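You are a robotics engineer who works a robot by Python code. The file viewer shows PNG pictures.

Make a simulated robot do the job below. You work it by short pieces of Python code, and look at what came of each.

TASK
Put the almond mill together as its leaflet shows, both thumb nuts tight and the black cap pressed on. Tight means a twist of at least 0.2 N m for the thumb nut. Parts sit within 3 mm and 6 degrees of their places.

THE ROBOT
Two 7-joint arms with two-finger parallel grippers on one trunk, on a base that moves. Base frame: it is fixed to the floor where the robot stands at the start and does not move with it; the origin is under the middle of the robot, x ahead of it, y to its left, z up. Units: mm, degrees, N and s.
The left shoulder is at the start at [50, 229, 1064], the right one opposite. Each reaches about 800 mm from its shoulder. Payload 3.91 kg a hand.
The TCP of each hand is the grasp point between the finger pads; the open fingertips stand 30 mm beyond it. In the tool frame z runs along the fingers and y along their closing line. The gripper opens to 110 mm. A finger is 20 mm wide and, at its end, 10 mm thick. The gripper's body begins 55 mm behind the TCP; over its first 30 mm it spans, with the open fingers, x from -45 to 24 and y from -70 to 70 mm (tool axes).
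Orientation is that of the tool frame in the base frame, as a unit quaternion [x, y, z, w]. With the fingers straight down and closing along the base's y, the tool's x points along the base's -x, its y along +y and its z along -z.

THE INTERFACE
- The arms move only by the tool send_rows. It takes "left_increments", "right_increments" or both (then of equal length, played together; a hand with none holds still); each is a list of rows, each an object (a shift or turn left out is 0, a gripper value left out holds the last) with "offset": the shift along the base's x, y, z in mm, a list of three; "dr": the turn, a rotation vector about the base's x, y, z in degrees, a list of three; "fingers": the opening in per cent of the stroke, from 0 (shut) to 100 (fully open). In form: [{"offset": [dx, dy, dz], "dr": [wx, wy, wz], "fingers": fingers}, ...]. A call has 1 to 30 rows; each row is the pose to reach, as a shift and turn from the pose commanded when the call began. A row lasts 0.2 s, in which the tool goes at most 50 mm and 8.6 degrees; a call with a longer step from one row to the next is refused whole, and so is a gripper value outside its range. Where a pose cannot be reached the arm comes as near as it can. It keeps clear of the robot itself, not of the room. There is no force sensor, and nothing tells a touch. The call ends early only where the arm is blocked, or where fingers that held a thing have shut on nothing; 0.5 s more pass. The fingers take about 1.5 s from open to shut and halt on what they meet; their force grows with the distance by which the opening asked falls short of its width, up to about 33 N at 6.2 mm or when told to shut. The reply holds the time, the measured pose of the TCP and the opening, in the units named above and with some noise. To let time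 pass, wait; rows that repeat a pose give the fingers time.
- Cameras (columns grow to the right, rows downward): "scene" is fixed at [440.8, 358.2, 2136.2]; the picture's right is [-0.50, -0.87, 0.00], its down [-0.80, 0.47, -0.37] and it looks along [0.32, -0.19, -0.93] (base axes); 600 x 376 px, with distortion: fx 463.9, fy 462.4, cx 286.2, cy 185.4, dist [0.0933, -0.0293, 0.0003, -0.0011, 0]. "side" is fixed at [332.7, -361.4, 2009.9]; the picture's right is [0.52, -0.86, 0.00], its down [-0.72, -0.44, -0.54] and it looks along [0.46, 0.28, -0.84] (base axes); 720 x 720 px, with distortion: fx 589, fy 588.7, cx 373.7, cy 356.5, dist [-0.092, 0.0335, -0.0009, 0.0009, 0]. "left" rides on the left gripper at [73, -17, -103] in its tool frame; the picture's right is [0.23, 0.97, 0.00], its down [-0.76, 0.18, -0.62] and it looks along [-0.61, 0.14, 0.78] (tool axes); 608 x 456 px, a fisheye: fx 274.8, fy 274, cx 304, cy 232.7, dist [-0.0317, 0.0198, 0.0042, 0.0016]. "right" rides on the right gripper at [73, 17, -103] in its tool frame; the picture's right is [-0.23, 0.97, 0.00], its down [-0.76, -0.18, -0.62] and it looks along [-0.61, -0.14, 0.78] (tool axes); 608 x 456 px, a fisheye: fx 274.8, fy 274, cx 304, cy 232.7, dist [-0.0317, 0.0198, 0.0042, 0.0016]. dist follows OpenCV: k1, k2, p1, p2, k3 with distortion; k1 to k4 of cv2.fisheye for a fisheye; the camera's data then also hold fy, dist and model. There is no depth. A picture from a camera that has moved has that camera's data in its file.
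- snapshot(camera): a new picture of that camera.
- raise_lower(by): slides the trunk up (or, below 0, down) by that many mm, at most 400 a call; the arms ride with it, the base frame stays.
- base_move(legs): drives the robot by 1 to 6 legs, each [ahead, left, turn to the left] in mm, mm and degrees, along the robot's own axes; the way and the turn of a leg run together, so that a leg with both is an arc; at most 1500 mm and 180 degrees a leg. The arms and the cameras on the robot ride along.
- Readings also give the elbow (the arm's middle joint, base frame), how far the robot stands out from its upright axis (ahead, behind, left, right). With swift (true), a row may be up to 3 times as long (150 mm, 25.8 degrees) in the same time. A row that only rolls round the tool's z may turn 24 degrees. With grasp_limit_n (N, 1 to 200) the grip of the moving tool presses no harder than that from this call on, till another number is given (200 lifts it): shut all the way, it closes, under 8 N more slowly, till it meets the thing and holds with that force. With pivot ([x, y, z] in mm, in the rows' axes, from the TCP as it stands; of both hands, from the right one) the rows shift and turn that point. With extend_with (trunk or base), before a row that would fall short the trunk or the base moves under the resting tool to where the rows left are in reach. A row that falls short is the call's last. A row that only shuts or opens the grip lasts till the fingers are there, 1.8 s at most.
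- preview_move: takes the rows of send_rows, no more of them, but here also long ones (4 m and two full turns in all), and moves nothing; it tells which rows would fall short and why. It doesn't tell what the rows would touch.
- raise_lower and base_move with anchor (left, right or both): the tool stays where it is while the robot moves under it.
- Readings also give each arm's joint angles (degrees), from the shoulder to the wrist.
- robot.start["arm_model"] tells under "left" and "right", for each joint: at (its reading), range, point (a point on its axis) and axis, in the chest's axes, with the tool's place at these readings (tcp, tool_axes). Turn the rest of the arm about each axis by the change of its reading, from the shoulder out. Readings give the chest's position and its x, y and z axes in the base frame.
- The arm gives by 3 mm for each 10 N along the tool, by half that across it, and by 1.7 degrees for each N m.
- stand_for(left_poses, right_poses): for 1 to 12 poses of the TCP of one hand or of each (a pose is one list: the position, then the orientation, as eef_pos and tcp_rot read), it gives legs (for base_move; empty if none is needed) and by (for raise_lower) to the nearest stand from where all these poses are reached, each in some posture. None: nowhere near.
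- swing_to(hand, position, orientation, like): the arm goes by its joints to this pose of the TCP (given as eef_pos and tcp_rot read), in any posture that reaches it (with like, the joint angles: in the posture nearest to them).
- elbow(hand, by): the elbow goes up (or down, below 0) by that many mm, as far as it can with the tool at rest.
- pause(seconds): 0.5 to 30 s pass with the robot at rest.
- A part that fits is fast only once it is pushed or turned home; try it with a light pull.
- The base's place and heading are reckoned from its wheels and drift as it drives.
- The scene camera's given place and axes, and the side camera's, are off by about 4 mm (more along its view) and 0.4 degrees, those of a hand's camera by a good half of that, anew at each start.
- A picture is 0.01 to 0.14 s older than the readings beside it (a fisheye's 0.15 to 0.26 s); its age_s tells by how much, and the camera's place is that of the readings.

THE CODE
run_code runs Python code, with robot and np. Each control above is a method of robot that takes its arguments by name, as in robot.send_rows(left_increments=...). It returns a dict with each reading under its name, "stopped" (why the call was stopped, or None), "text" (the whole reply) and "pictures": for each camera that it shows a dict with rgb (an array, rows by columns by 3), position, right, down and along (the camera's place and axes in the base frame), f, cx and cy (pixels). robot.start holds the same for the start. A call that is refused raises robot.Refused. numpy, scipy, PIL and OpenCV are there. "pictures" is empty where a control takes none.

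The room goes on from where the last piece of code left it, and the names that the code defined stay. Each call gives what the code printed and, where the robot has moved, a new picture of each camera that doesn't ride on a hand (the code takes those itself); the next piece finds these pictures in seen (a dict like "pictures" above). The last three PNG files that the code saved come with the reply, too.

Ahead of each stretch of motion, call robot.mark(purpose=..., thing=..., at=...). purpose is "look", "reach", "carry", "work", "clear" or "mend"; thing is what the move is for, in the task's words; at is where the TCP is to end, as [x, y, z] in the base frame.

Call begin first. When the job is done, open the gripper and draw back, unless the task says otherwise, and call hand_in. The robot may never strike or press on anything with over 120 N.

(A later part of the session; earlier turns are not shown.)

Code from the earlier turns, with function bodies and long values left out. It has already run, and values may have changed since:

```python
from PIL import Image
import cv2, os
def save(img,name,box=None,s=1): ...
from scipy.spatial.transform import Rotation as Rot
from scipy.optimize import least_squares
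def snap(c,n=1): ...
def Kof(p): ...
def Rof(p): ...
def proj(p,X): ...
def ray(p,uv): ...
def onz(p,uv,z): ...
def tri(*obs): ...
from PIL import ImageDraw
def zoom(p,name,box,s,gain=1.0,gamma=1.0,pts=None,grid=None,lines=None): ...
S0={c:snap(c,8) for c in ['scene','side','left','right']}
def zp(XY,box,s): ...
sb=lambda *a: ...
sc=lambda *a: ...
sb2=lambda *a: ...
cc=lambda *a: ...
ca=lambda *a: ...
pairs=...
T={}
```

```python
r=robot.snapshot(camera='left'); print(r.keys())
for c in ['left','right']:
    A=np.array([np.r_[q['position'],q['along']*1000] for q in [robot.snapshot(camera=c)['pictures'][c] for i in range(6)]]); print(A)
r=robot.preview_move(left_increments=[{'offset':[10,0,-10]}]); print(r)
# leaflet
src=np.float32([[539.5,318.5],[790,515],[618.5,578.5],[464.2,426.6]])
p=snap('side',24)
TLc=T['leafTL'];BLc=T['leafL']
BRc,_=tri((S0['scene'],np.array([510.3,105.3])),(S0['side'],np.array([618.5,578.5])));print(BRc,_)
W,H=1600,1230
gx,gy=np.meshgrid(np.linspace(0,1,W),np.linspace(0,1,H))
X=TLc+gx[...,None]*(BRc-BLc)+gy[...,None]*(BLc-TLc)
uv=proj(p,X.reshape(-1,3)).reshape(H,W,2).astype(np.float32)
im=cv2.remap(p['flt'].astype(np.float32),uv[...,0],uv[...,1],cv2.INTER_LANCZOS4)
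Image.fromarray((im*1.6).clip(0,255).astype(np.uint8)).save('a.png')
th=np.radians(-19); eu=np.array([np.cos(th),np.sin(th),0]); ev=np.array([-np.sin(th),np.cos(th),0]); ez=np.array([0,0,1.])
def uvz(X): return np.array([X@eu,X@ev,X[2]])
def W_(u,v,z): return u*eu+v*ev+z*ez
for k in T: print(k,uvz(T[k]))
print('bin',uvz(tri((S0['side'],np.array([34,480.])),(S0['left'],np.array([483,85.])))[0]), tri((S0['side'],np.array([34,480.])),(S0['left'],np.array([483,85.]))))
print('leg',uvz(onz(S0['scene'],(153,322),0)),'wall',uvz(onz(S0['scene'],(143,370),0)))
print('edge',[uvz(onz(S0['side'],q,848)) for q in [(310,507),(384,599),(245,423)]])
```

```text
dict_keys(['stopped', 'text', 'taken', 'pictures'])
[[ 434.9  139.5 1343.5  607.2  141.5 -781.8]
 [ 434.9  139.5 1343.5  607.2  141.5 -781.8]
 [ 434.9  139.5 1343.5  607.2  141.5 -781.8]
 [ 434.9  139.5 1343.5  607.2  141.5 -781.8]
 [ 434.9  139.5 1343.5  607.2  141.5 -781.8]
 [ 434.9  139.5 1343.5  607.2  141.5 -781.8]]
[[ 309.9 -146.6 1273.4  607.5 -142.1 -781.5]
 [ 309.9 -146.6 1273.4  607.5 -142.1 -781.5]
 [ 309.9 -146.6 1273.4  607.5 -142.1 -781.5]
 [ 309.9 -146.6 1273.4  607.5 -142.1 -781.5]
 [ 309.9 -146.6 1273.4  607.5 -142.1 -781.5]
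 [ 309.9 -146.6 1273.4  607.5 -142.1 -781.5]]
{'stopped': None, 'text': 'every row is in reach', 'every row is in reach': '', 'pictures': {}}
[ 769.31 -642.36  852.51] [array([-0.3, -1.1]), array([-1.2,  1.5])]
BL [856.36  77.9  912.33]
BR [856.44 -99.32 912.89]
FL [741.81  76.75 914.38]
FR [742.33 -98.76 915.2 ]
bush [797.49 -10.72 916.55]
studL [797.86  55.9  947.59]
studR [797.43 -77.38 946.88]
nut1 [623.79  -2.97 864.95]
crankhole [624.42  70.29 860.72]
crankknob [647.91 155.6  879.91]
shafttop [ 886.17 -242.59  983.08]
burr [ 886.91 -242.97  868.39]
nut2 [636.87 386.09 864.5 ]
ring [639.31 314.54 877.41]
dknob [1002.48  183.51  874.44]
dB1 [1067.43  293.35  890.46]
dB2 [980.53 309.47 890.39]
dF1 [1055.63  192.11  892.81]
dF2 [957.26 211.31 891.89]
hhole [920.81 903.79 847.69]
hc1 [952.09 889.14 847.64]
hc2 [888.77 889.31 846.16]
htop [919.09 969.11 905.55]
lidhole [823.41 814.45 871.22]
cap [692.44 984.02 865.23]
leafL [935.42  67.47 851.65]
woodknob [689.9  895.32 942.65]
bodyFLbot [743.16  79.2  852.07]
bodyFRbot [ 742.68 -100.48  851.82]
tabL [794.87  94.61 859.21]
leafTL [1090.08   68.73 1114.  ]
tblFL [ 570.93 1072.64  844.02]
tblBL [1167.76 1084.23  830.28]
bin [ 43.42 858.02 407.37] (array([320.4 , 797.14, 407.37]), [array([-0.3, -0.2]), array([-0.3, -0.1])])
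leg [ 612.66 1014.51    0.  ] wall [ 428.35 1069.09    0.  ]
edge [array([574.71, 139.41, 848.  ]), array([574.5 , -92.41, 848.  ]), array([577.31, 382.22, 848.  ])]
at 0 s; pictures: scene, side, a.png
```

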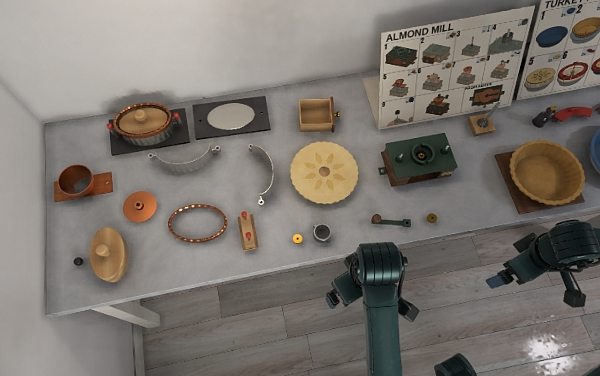

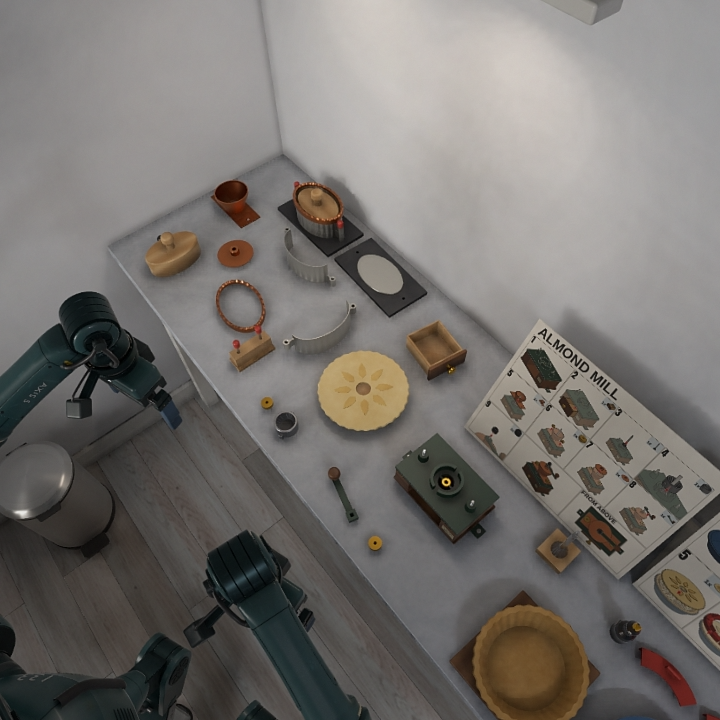

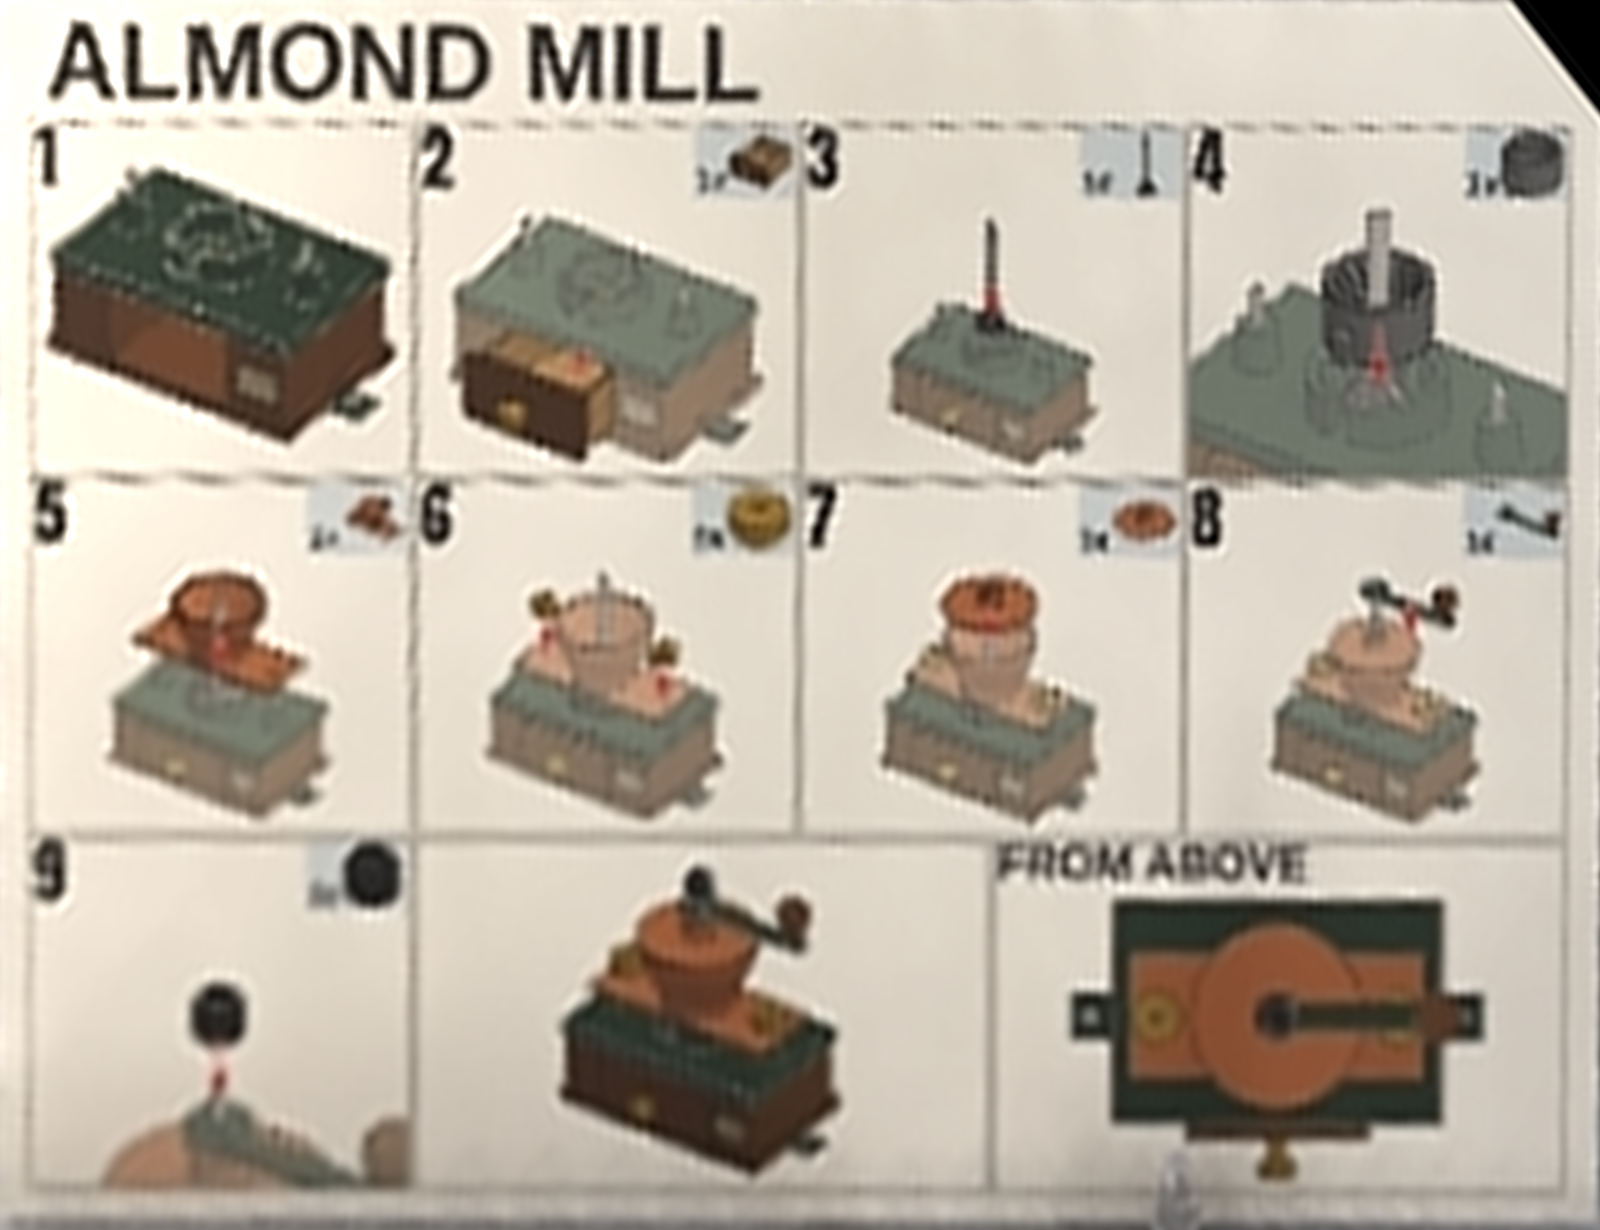

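```python
AM=robot.start['arm_model']
def fk(h,q):
    m=AM[h]; R=np.eye(3); t=np.zeros(3); pts=[]
    for i in range(7):
        a=np.array(m['axis'][i]); a=a/np.linalg.norm(a); p=np.array(m['point'][i])
        pts.append(R@p+t)
        Ri=Rot.from_rotvec(a*np.radians(q[i]-m['at'][i])).as_matrix()
        t=t+R@(p-Ri@p); R=R@Ri
    return R@np.array(m['tcp'])+t, R@np.array(m['tool_axes']).T, np.array(pts)
def Rdown(psi):  # tool x azimuth psi (deg), fingers down
    c,s=np.cos(np.radians(psi)),np.sin(np.radians(psi))
    x=np.array([c,s,0]); z=np.array([0,0,-1.]); return np.c_[x,np.cross(z,x),z]
def ik(h,pos,R,q0=None):
    m=AM[h]; lo,hi=np.array(m['range']).T
    q0=np.clip(m['at'] if q0 is None else q0,lo+1,hi-1)
    def f(q):
        p,Rq,_=fk(h,q)
        return np.r_[p-pos,300*Rot.from_matrix(Rq@R.T).as_rotvec(),0.003*(q-q0),0.5*((q-(lo+hi)/2)/((hi-lo)/2))**8]
    s=least_squares(f,q0,bounds=(lo,hi)); return s.x,np.linalg.norm(s.fun[:6]),fk(h,s.x)[2][3]
for u0,v0,zc in [(400,-20,1064),(400,-20,1170),(380,-20,1170),(400,-20,1240)]:
    print(u0,v0,zc); o=np.array([u0,v0,zc])
    for h,n,p,psi in [('left','drawer',(1011,228,900),260),('left','drawerup',(1011,228,1000),260),('left','dins',(665,-11,905),180),('left','ring',(639,314,885),200),('left','millhi',(798,-11,1110),180),('left','mill',(798,-11,950),180),('right','shaft',(886,-243,980),160),('right','mill',(798,-11,1050),180),('right','nut1',(624,-3,882),160),('right','crank',(630,100,882),75)]:
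        q,e,el=ik(h,np.array(p)-o,Rdown(psi)); print('  ',h,n,q.round(0),round(e,1),(el+o).round(0))
zoom(S0['right'],'a.png',(220,190,400,300),7,gamma=.6)
zoom(S0['left'],'b.png',(10,95,200,240),6,gamma=.6)
zoom(S0['side'],'c.png',(0,400,400,720),3,gamma=.6)
```

```text
400 -20 1064
   left drawer [ 104.   26. -116.   54.  -68.   82.  -77.] 0.0 [ 730.  329. 1125.]
   left drawerup [ 113.   23. -118.   47.  -62.   92.  -80.] 0.0 [ 723.  312. 1171.]
   left dins [ 126.   11. -112.  127.  -67.   60.  -78.] 0.0 [ 703.  250. 1239.]
   left ring [  62.  100.  -61.  144.  -85.   87. -115.] 8.6 [ 423.  517. 1090.]
   left millhi [ 139.   12. -110.   86.  -42.   89. -116.] 0.0 [ 656.  254. 1293.]
   left mill [ 123.   14. -113.  101.  -60.   72. -104.] 0.0 [ 711.  265. 1222.]
   right shaft [ 115.   44. -106.   93.  -72.   91. -113.] 0.0 [ 667. -449. 1160.]
   right mill [ 124.   13.  -98.   91.  -57.   90. -104.] 0.0 [ 707. -297. 1232.]
   right nut1 [103.   7. -97. 128. -83.  78. -40.] 0.0 [ 752. -268. 1134.]
   right crank [103. -11. -96. 108. -80.  78.  41.] 0.0 [ 744. -172. 1130.]
400 -20 1170
   left drawer [  93.   25. -116.   51.  -72.   72.  -77.] 0.0 [ 739.  323. 1175.]
   left drawerup [ 104.   26. -116.   54.  -68.   81.  -77.] 0.0 [ 730.  329. 1228.]
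   left dins [  97.   12. -111.  125.  -96.   70.  -67.] 0.0 [ 756.  256. 1200.]
   left ring [  92.   96. -117.  142. -111.   75. -111.] 0.0 [ 437.  519. 1160.]
   left millhi [ 129.   14. -112.   98.  -53.   77. -108.] 0.0 [ 692.  264. 1357.]
   left mill [ 107.   13. -114.  103.  -77.   67.  -97.] 0.0 [ 745.  263. 1251.]
   right shaft [  99.   46. -103.   97.  -84.   83. -110.] 0.0 [ 678. -458. 1203.]
   right mill [109.  14. -98.  99. -72.  84. -98.] 0.0 [ 740. -305. 1266.]
   right nut1 [  81.    7. -105.  125. -106.   83.  -40.] 0.0 [ 755. -270. 1117.]
   right crank [  76.  -10.  -99.  105. -105.   87.   41.] 0.0 [ 742. -178. 1092.]
380 -20 1170
   left drawer [  91.   20. -116.   40.  -70.   74.  -83.] 0.0 [ 728.  297. 1164.]
   left drawerup [ 101.   21. -116.   43.  -67.   83.  -82.] 0.0 [ 722.  304. 1219.]
   left dins [  98.   13. -112.  122.  -94.   69.  -72.] 0.0 [ 734.  260. 1205.]
   left ring [  93.   92. -117.  139. -109.   75. -111.] 0.0 [ 437.  519. 1161.]
   left millhi [ 127.   13. -112.   93.  -53.   78. -111.] 0.0 [ 678.  260. 1350.]
   left mill [ 106.   13. -114.   98.  -76.   68. -101.] 0.0 [ 726.  260. 1248.]
   right shaft [  99.   43. -103.   91.  -84.   83. -113.] 0.0 [ 667. -447. 1203.]
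   right mill [ 108.   13.  -99.   94.  -72.   84. -101.] 0.0 [ 722. -301. 1264.]
   right nut1 [  82.    9. -104.  123. -105.   82.  -44.] 0.0 [ 735. -278. 1121.]
   right crank [  77.   -8.  -99.  102. -104.   86.   37.] 0.0 [ 725. -184. 1099.]
400 -20 1240
   left drawer [  84.   21. -116.   44.  -73.   67.  -80.] 0.0 [ 743.  305. 1202.]
   left drawerup [  96.   26. -116.   53.  -71.   75.  -76.] 0.0 [ 736.  327. 1262.]
   left dins [  82.   13. -113.  120. -110.   73.  -69.] 0.0 [ 752.  261. 1189.]
   left ring [  77.   88. -119.  135. -122.   62. -105.] 0.0 [ 476.  518. 1224.]
   left millhi [ 120.   14. -113.  102.  -63.   71. -103.] 0.0 [ 717.  265. 1388.]
   left mill [  95.   13. -115.  100.  -88.   66.  -95.] 0.0 [ 756.  261. 1261.]
   right shaft [  90.   45. -103.   95.  -91.   77. -110.] 0.0 [ 683. -455. 1236.]
   right mill [  99.   14. -100.  100.  -82.   81.  -95.] 0.0 [ 752. -305. 1286.]
   right nut1 [  69.    9. -109.  119. -119.   82.  -44.] 0.0 [ 736. -278. 1121.]
   right crank [  62.   -8. -102.   99. -118.   88.   35.] 0.0 [ 717. -187. 1094.]
at 0 s; pictures: a.png, b.png, c.png
```

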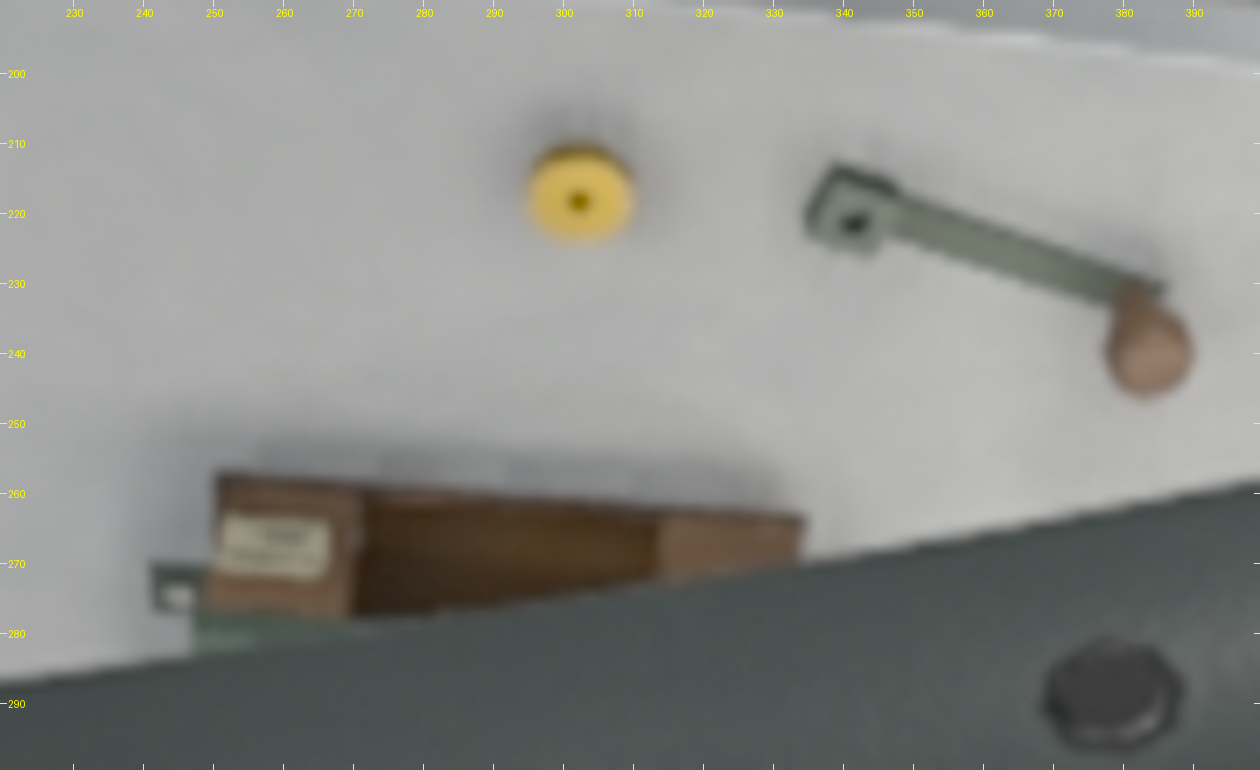

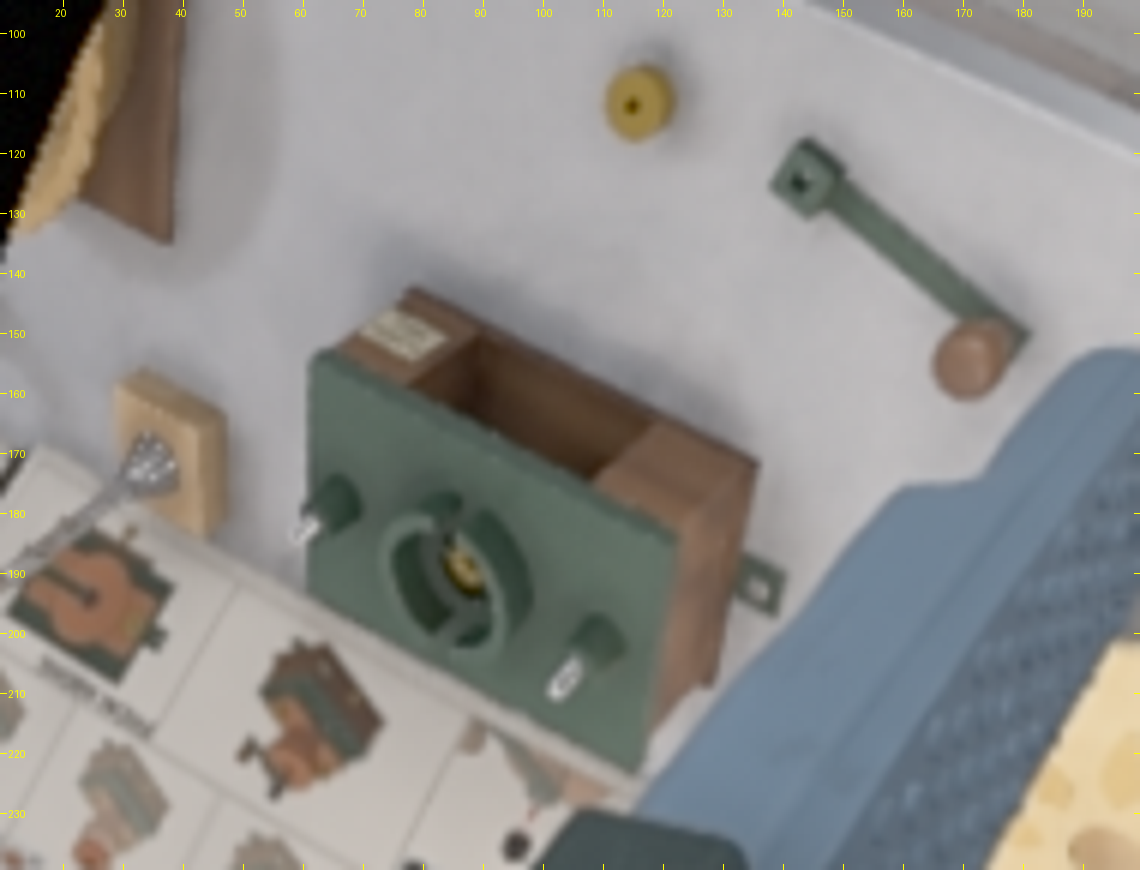

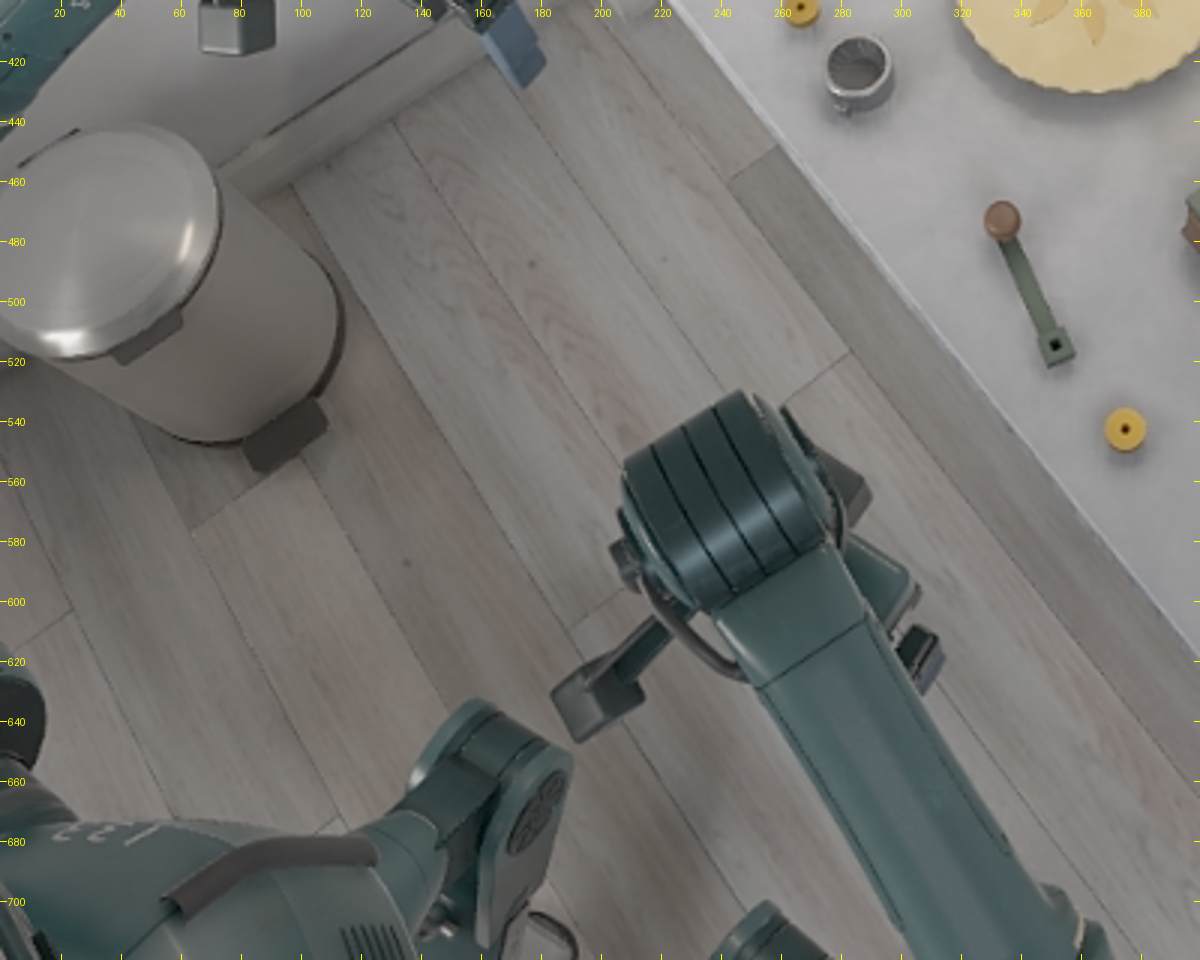

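```python
ST=dict(robot.start)
def upd(r):
    ST.update({k:v for k,v in r.items() if k not in('pictures','text')})
    if r.get('stopped'): print('STOPPED:',r['stopped'])
    return r
def leg_to(u,v,hd):
    x,y,h=ST['robot x, y, heading']; t=W_(u,v,0)[:2]-[x,y]
    c,s=np.cos(np.radians(h)),np.sin(np.radians(h)); d=np.array([c*t[0]+s*t[1],-s*t[0]+c*t[1]])
    a=np.radians(hd-h)
    if abs(a)>1e-4:
        V=np.array([[np.sin(a),-(1-np.cos(a))],[1-np.cos(a),np.sin(a)]])/a; d=np.linalg.solve(V,d)
    return [float(d[0]),float(d[1]),float(hd-h)]
robot.mark(purpose='reach',thing='drawer of the almond mill',at=W_(1011,228,900).tolist())
r=upd(robot.raise_lower(by=100))
L=leg_to(385,-20,-19); print(L)
r=upd(robot.base_move(legs=[L])); print(r['text']); print(r['pictures'].keys())
S1={c:snap(c,6) for c in ['left','right']}
zoom(S1['left'],'a.png',(0,0,608,456),2,gamma=.7)
zoom(S1['right'],'b.png',(0,0,608,456),2,gamma=.7)
```

```text
[379.4286470666648, -82.07262465110212, -18.8]
clock: 4.5
left_eef_pos: [893.7, -153.1, 1338.6]
left_tcp_rot: [0.159, 0.987, 0.001, 0.002]
left_gripper_width: 110.0
left_joint angles: [138.2, 9.0, -120.8, 38.3, -44.5, 115.3, -153.5]
left_elbow: [693.2, 24.2, 1390.5]
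right_eef_pos: [673.7, -416.5, 1270.1]
right_tcp_rot: [0.16, 0.987, 0.0, 0.0]
right_gripper_width: 110.2
right_joint angles: [127.0, 37.0, -83.5, 92.8, -56.3, 115.2, -114.7]
right_elbow: [479.0, -600.9, 1322.9]
trunk travel left (down, up): [-384.0, 119.0]
robot x, y, heading: [361.7, -139.7, -18.5]
stands out: [554.0, 295.0, 333.0, 465.0]
chest position: [363.2, -140.5, 1164.4]
chest axes: [[0.9489, -0.3155, -0.0004], [0.3155, 0.9489, 0.0001], [0.0004, -0.0003, 1.0]]
dict_keys([])
at 5 s; pictures: scene, side, a.png, b.png
```

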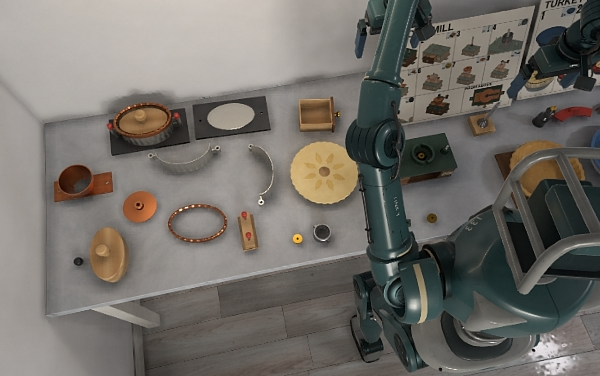

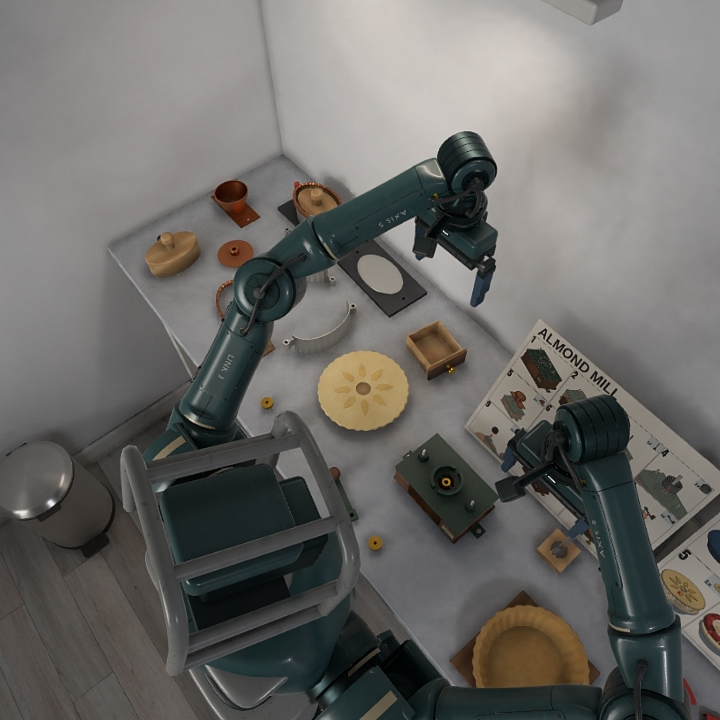

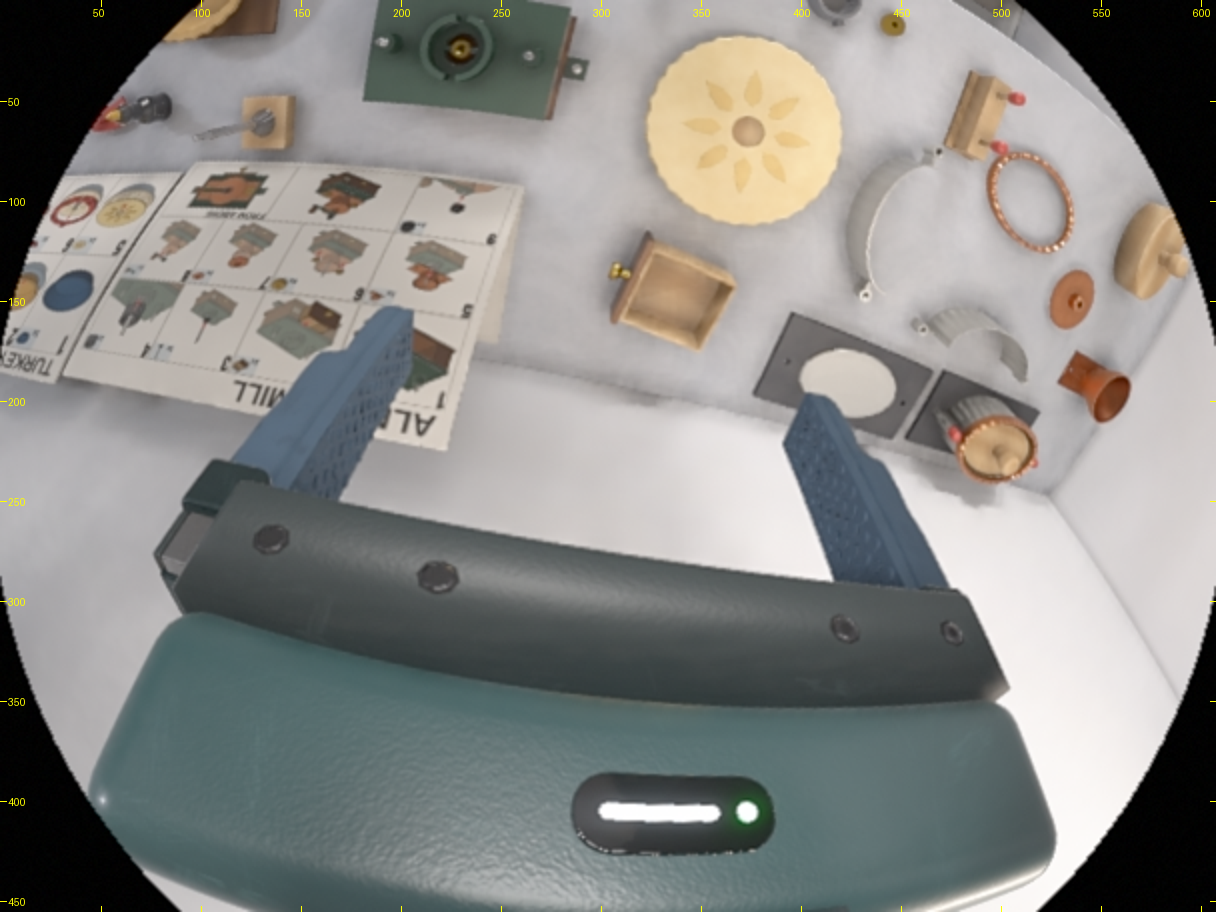

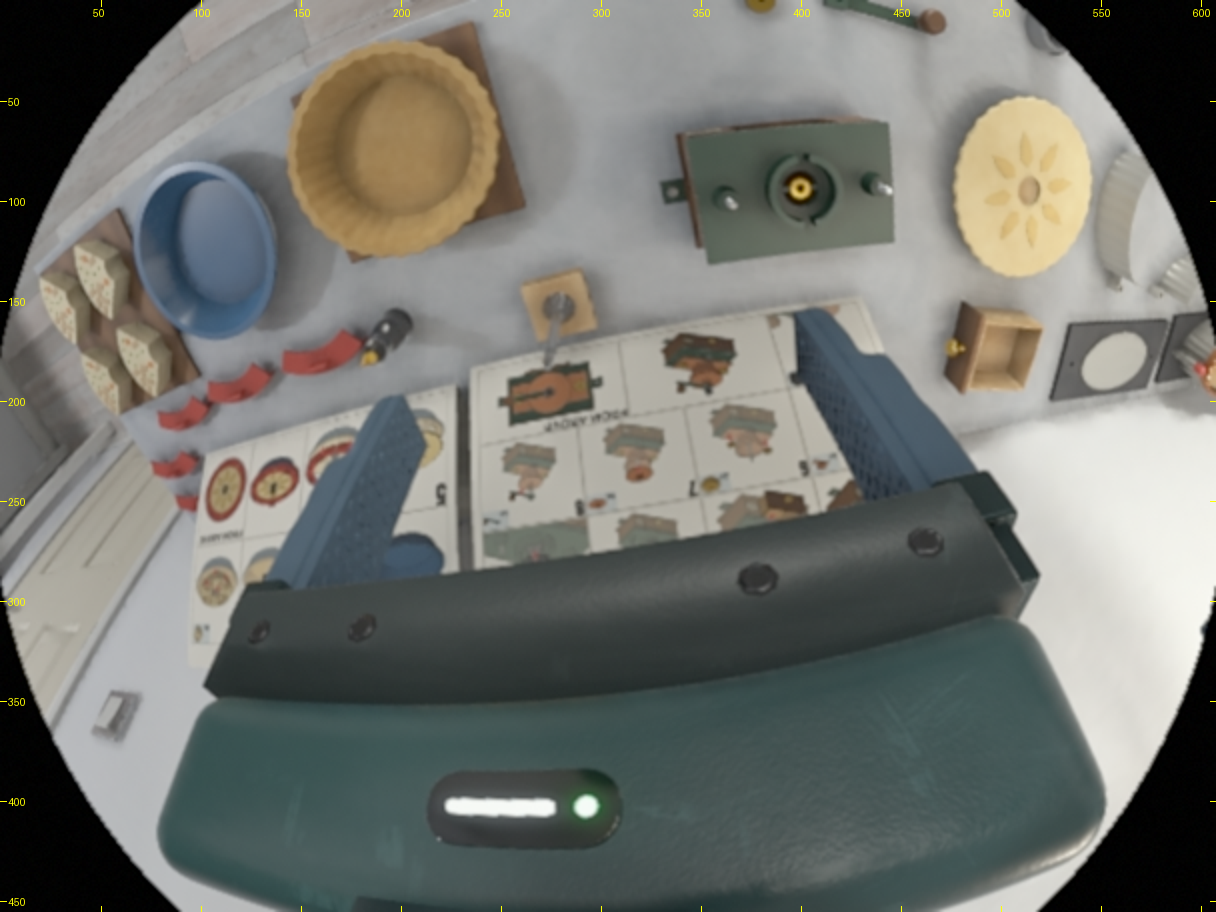

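```python
def toolpose(st,h): return np.array(st[h+'_eef_pos'],float),Rot.from_quat(st[h+'_tcp_rot']).as_matrix()
for S,st in [(S0,robot.start),(S1,ST)]:
    for h in ['left','right']:
        t,R=toolpose(st,h); p=S[h]
        print(h,R.T@(p['position']-t),(Rof(p)@R*1000).ravel().round(1), st[h+'_tcp_rot'])
for h,n in [('left','a.png'),('right','b.png')]:
    t,R=toolpose(ST,h); p=S1[h]
    pts=[t+R@np.array([x,y,30]) for x in(-10,10) for y in(-55,55,-65,65)]+[t]+[T[k] for k in T]
    zoom(p,n,(130,0,530,270),3.5,gamma=.7,pts=proj(p,pts))
zoom(S1['left'],'c.png',(290,100,390,190),10,gamma=.9)
```

```text
left [  72.22  -15.16 -104.84] [ 226.   974.1    0.4 -762.7  177.2 -622.  -606.   140.2  783. ] [-0.001, 1.0, 0.0, 0.001]
right [  72.54   17.95 -103.3 ] [-225.   974.4    0.6 -761.6 -175.5 -623.9 -607.8 -140.8  781.5] [0.001, 1.0, 0.0, 0.0]
left [  73.31  -16.73 -105.31] [ 227.   973.9    2.3 -764.   179.6 -619.7 -604.   138.9  784.8] [0.159, 0.987, 0.001, 0.002]
right [  71.97   17.04 -103.5 ] [-226.3  974.1    0.6 -761.9 -176.6 -623.1 -606.9 -141.5  782.1] [0.16, 0.987, 0.0, 0.0]
at 5 s; pictures: a.png, b.png, c.png
```

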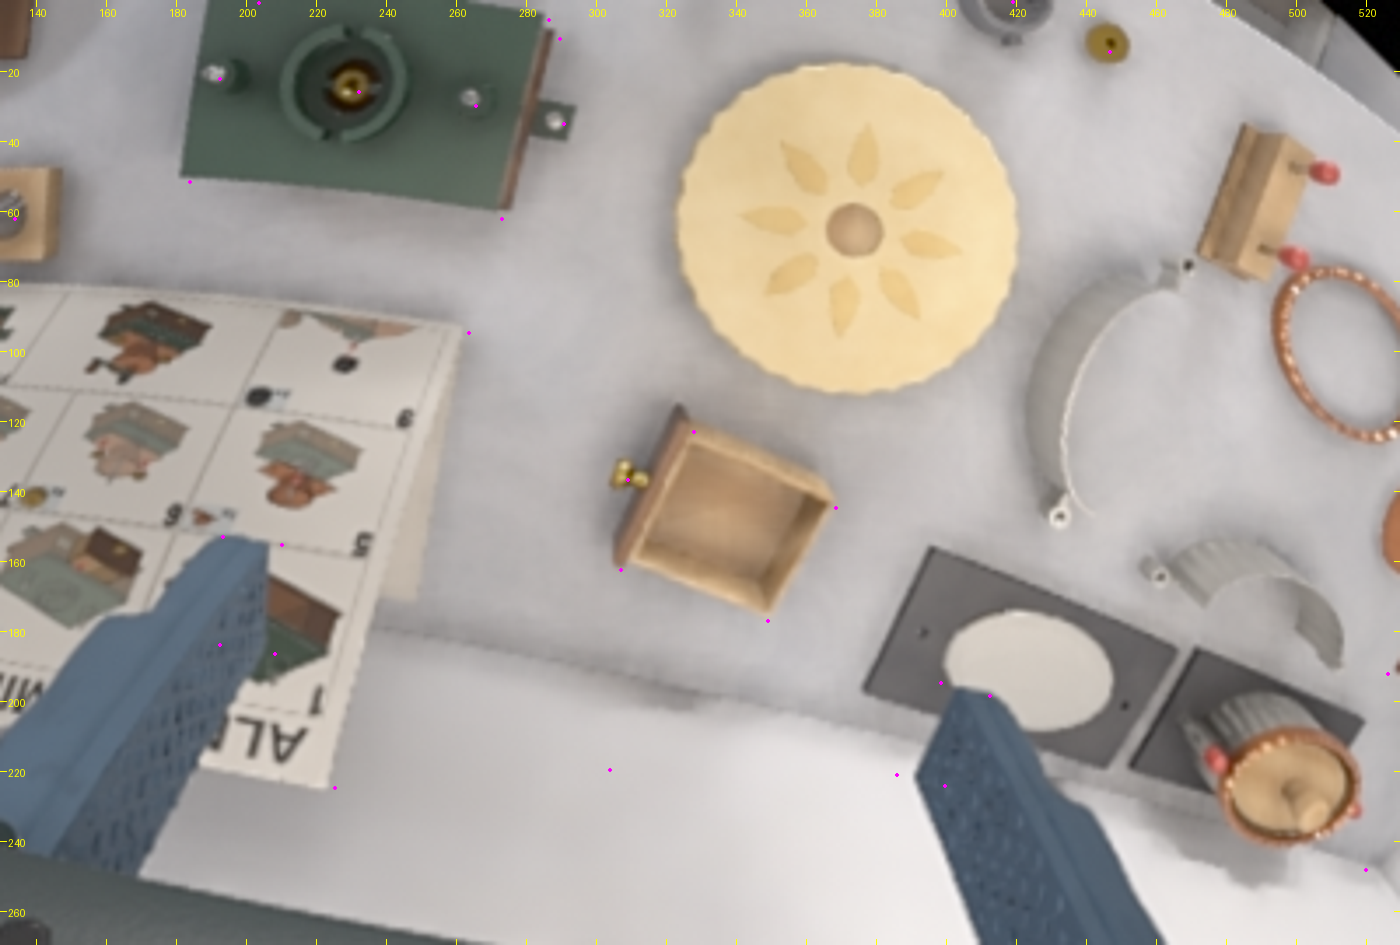

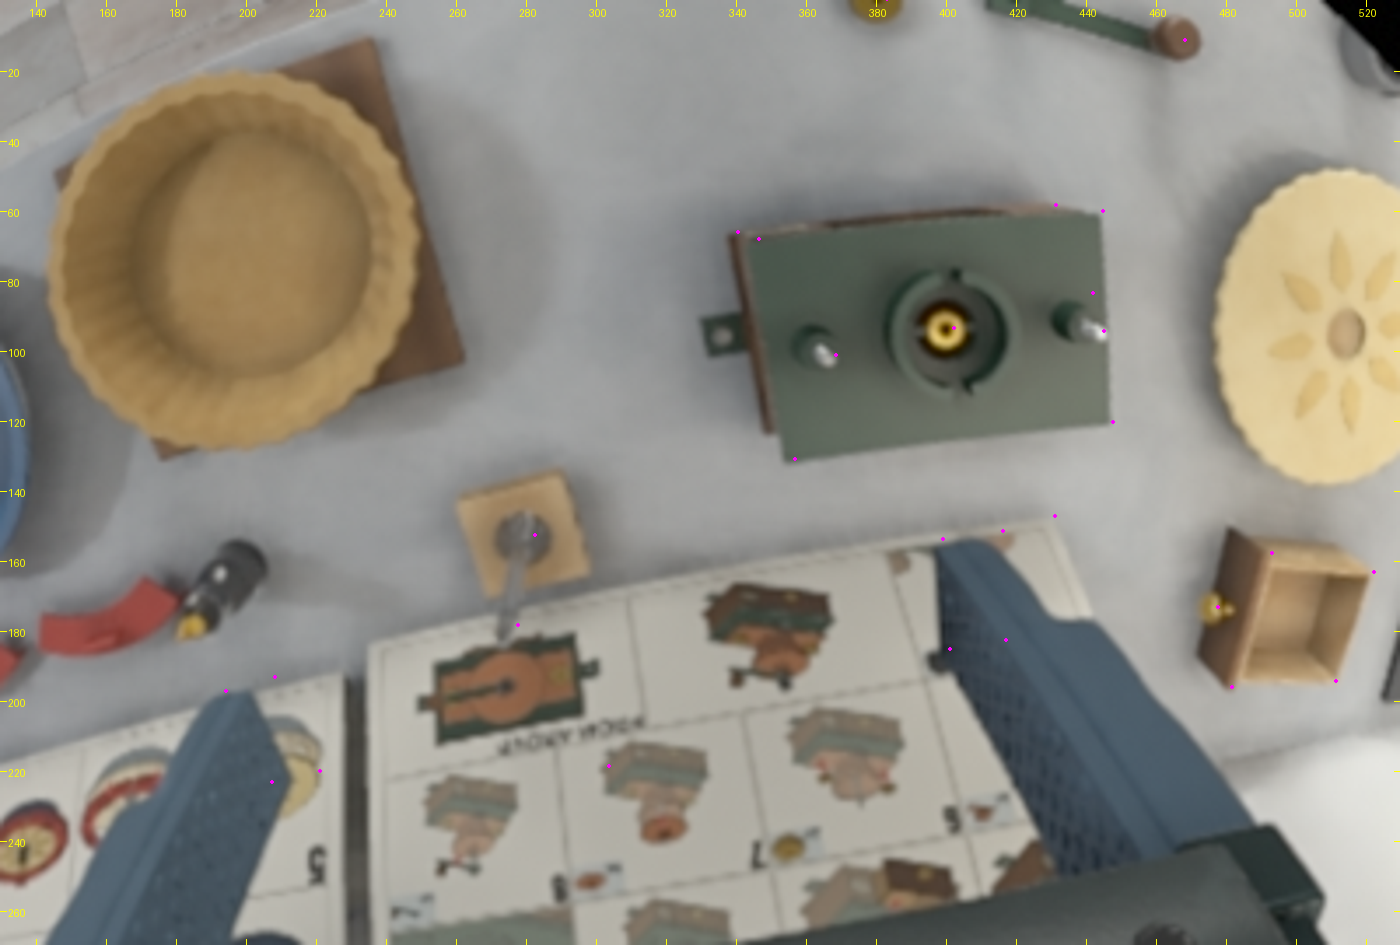

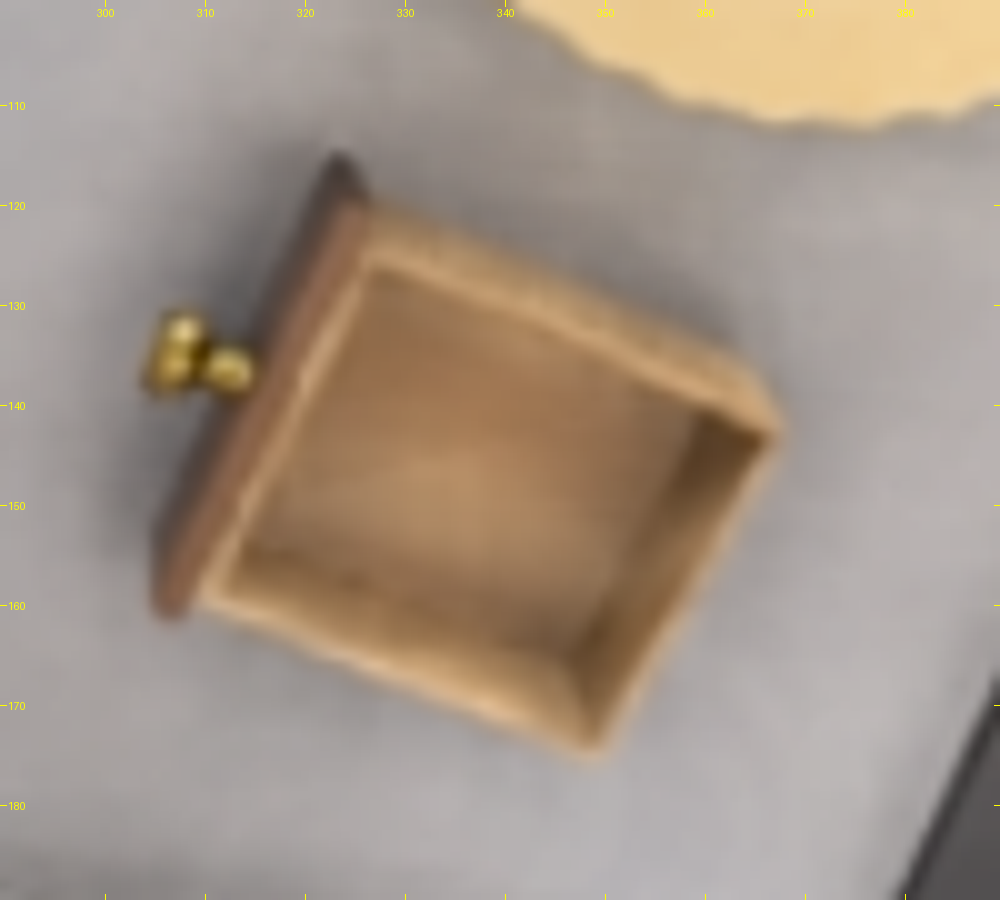

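```python
Q=np.c_[eu,ev,ez]   # table frame -> base
def totable(p):
    p=dict(p)
    for k in ['position','right','down','along']: p[k]=Q.T@p[k]
    p['pos0']=p['position'].copy(); p['R0']=Rof(p); return p
S0={c:totable(p) for c,p in S0.items()}; S1={c:totable(p) for c,p in S1.items()}
T={k:uvz(v) for k,v in T.items()}
def reading(h,st=None):
    t,R=toolpose(ST if st is None else st,h); return Q.T@t,Q.T@R
MLOG={'left':[],'right':[]}
def logmount(h,p,st=None):
    t,R=reading(h,st); MLOG[h].append((R.T@(p['pos0']-t),p['R0']@R))
for h in MLOG: logmount(h,S0[h],robot.start); logmount(h,S1[h])
def mount(h):
    return np.mean([m[0] for m in MLOG[h]],0),Rot.from_matrix([m[1] for m in MLOG[h]]).mean().as_matrix()
CAL={'left':np.zeros(6),'right':np.zeros(6),'side':np.zeros(6),'scene':np.zeros(6)}  # shift mm, rotvec deg, in camera axes
def cal(p,c=None):
    c=CAL[p['name']] if c is None else c
    q=dict(p); R=Rot.from_rotvec(np.radians(c[3:])).as_matrix()@p['R0']
    q['position']=p['pos0']+p['R0'].T@c[:3]; q['right'],q['down'],q['along']=R; return q
def shot(c,n=4): return cal(totable(snap(c,n)))
def tool_of(p):
    m,Rm=mount(p['name']); R=p['R0'].T@Rm; return p['pos0']-R@m,R
def pose(h): return tool_of(shot(h,1))
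def psi_of(R): return np.degrees(np.arctan2(R[1,0],R[0,0]))%360
def show(h):
    t,R=pose(h); print(h,'tcp',t,'psi %.2f'%psi_of(R),'tilt',np.degrees(R[:2,2]),'w',ST[h+'_gripper_width'],'q',ST[h+'_joint angles'],'elb',uvz(np.array(ST[h+'_elbow'])).round(0))
from scipy.spatial.transform import Slerp
from scipy.ndimage import gaussian_filter1d
def path_rows(t0,R0,wps,n=None,step=40,rstep=7.5,fing=None,round_=0.0,ease=True):
    # wps: list of (pos,R); returns rows relative to (t0,R0)
    Ps=[t0]+[np.array(w[0],float) for w in wps]; Rs=[R0]
    for w in wps: Rs.append(Rs[-1] if w[1] is None else (Rdown(w[1]) if np.isscalar(w[1]) else w[1]))
    L=[max(np.linalg.norm(Ps[i+1]-Ps[i])/step,np.degrees(Rot.from_matrix(Rs[i+1]@Rs[i].T).magnitude())/rstep,1e-3) for i in range(len(wps))]
    s=np.r_[0,np.cumsum(L)]; tot=s[-1]
    if n is None: n=int(np.ceil(tot+(2 if tot>2 else 1))) if ease else int(np.ceil(tot))
    w=np.ones(n)
    if ease and n>=5: w[[0,-1]]=.35; w[[1,-2]]=.75
    elif ease and n>=3: w[[0,-1]]=.6
    ss=np.minimum(np.cumsum(w)/w.sum()*tot,tot)
    g=np.linspace(0,tot,400); G=np.array([np.interp(g,s,np.array(Ps)[:,k]) for k in range(3)]).T
    if round_>0:
        E=np.r_[2*G[0]-G[:0:-1],G,2*G[-1]-G[-2::-1]]; G=gaussian_filter1d(E,round_/tot*400,axis=0)[399:799]
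    sl=Slerp(s,Rot.from_matrix(Rs)); rows=[]
    for a in ss:
        pp=np.array([np.interp(a,g,G[:,k]) for k in range(3)]); RR=sl(a).as_matrix()
        row={'offset':(Q@(pp-t0)).tolist(),'dr':np.degrees(Q@Rot.from_matrix(RR@R0.T).as_rotvec()).tolist()}
        if fing is not None: row['fingers']=float(np.clip(fing/1.1,0,100))
        rows.append(row)
    return rows
def send(rows,**kw):
    r=upd(robot.send_rows(**{h+'_increments':v for h,v in rows.items()},**kw))
    for h in ['left','right']: logmount(h,shot(h,1))
    extra=[l for l in r['text'].split('\n') if not l.startswith(('clock','left_','right_','trunk travel','robot x','stands out','chest'))]
    if extra: print(extra)
    for h in rows: show(h)
    return r
def go(h,wps,kw={},**k):
    t,R=pose(h); return send({h:path_rows(t,R,wps,**k)},**kw)
def go2(lw,rw,lk={},rk={}):
    a=pose('left'); b=pose('right')
    n=max(len(path_rows(*a,lw,**lk)),len(path_rows(*b,rw,**rk)))
    return send({'left':path_rows(*a,lw,n=n,**lk),'right':path_rows(*b,rw,n=n,**rk)})
def grip(h,w,**kw): return send({h:[{'fingers':float(np.clip(w/1.1,0,100))}]},**kw)
z=lambda *a: zp(a,(290,100),10)
C=np.array([onz(S1['left'],z(*a),890) for a in [(790,425),(600,765),(200,600),(365,240)]]); print(C)
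fr=(C[2]+C[3])/2; bk=(C[0]+C[1])/2; d=(fr-bk)/np.linalg.norm(fr-bk); print(fr,bk,np.degrees(np.arctan2(d[1],d[0]))%360,np.linalg.norm(fr-bk),np.linalg.norm(C[0]-C[1]))
g=fr-18*d
robot.mark(purpose='reach',thing='drawer',at=W_(g[0],g[1],893).tolist())
r=go('left',[((g[0]-15,g[1],1100),255),((g[0],g[1],965),260)],round_=1)
D1=shot('left'); zoom(D1,'a.png',(0,0,608,456),2,gamma=.8)
```

```text
[[ 974.88  307.86  890.  ]
 [1065.39  293.89  890.  ]
 [1048.91  196.2   890.  ]
 [ 960.2   208.52  890.  ]]
[1004.56  202.36  890.  ] [1020.13  300.87  890.  ] 261.0157078142978 99.73352038471184 91.58239490694095
["left joints allow a turn about the tool's z of: [90.0, -250.0]"]
left tcp [1009.1   221.5   965.02] psi 259.97 tilt [0.12 0.01] w 110.0 q [101.9, 20.2, -123.5, 48.4, -61.5, 76.5, -79.2] elb [ 730.  308. 1213.]
at 8 s; pictures: scene, side, a.png
```

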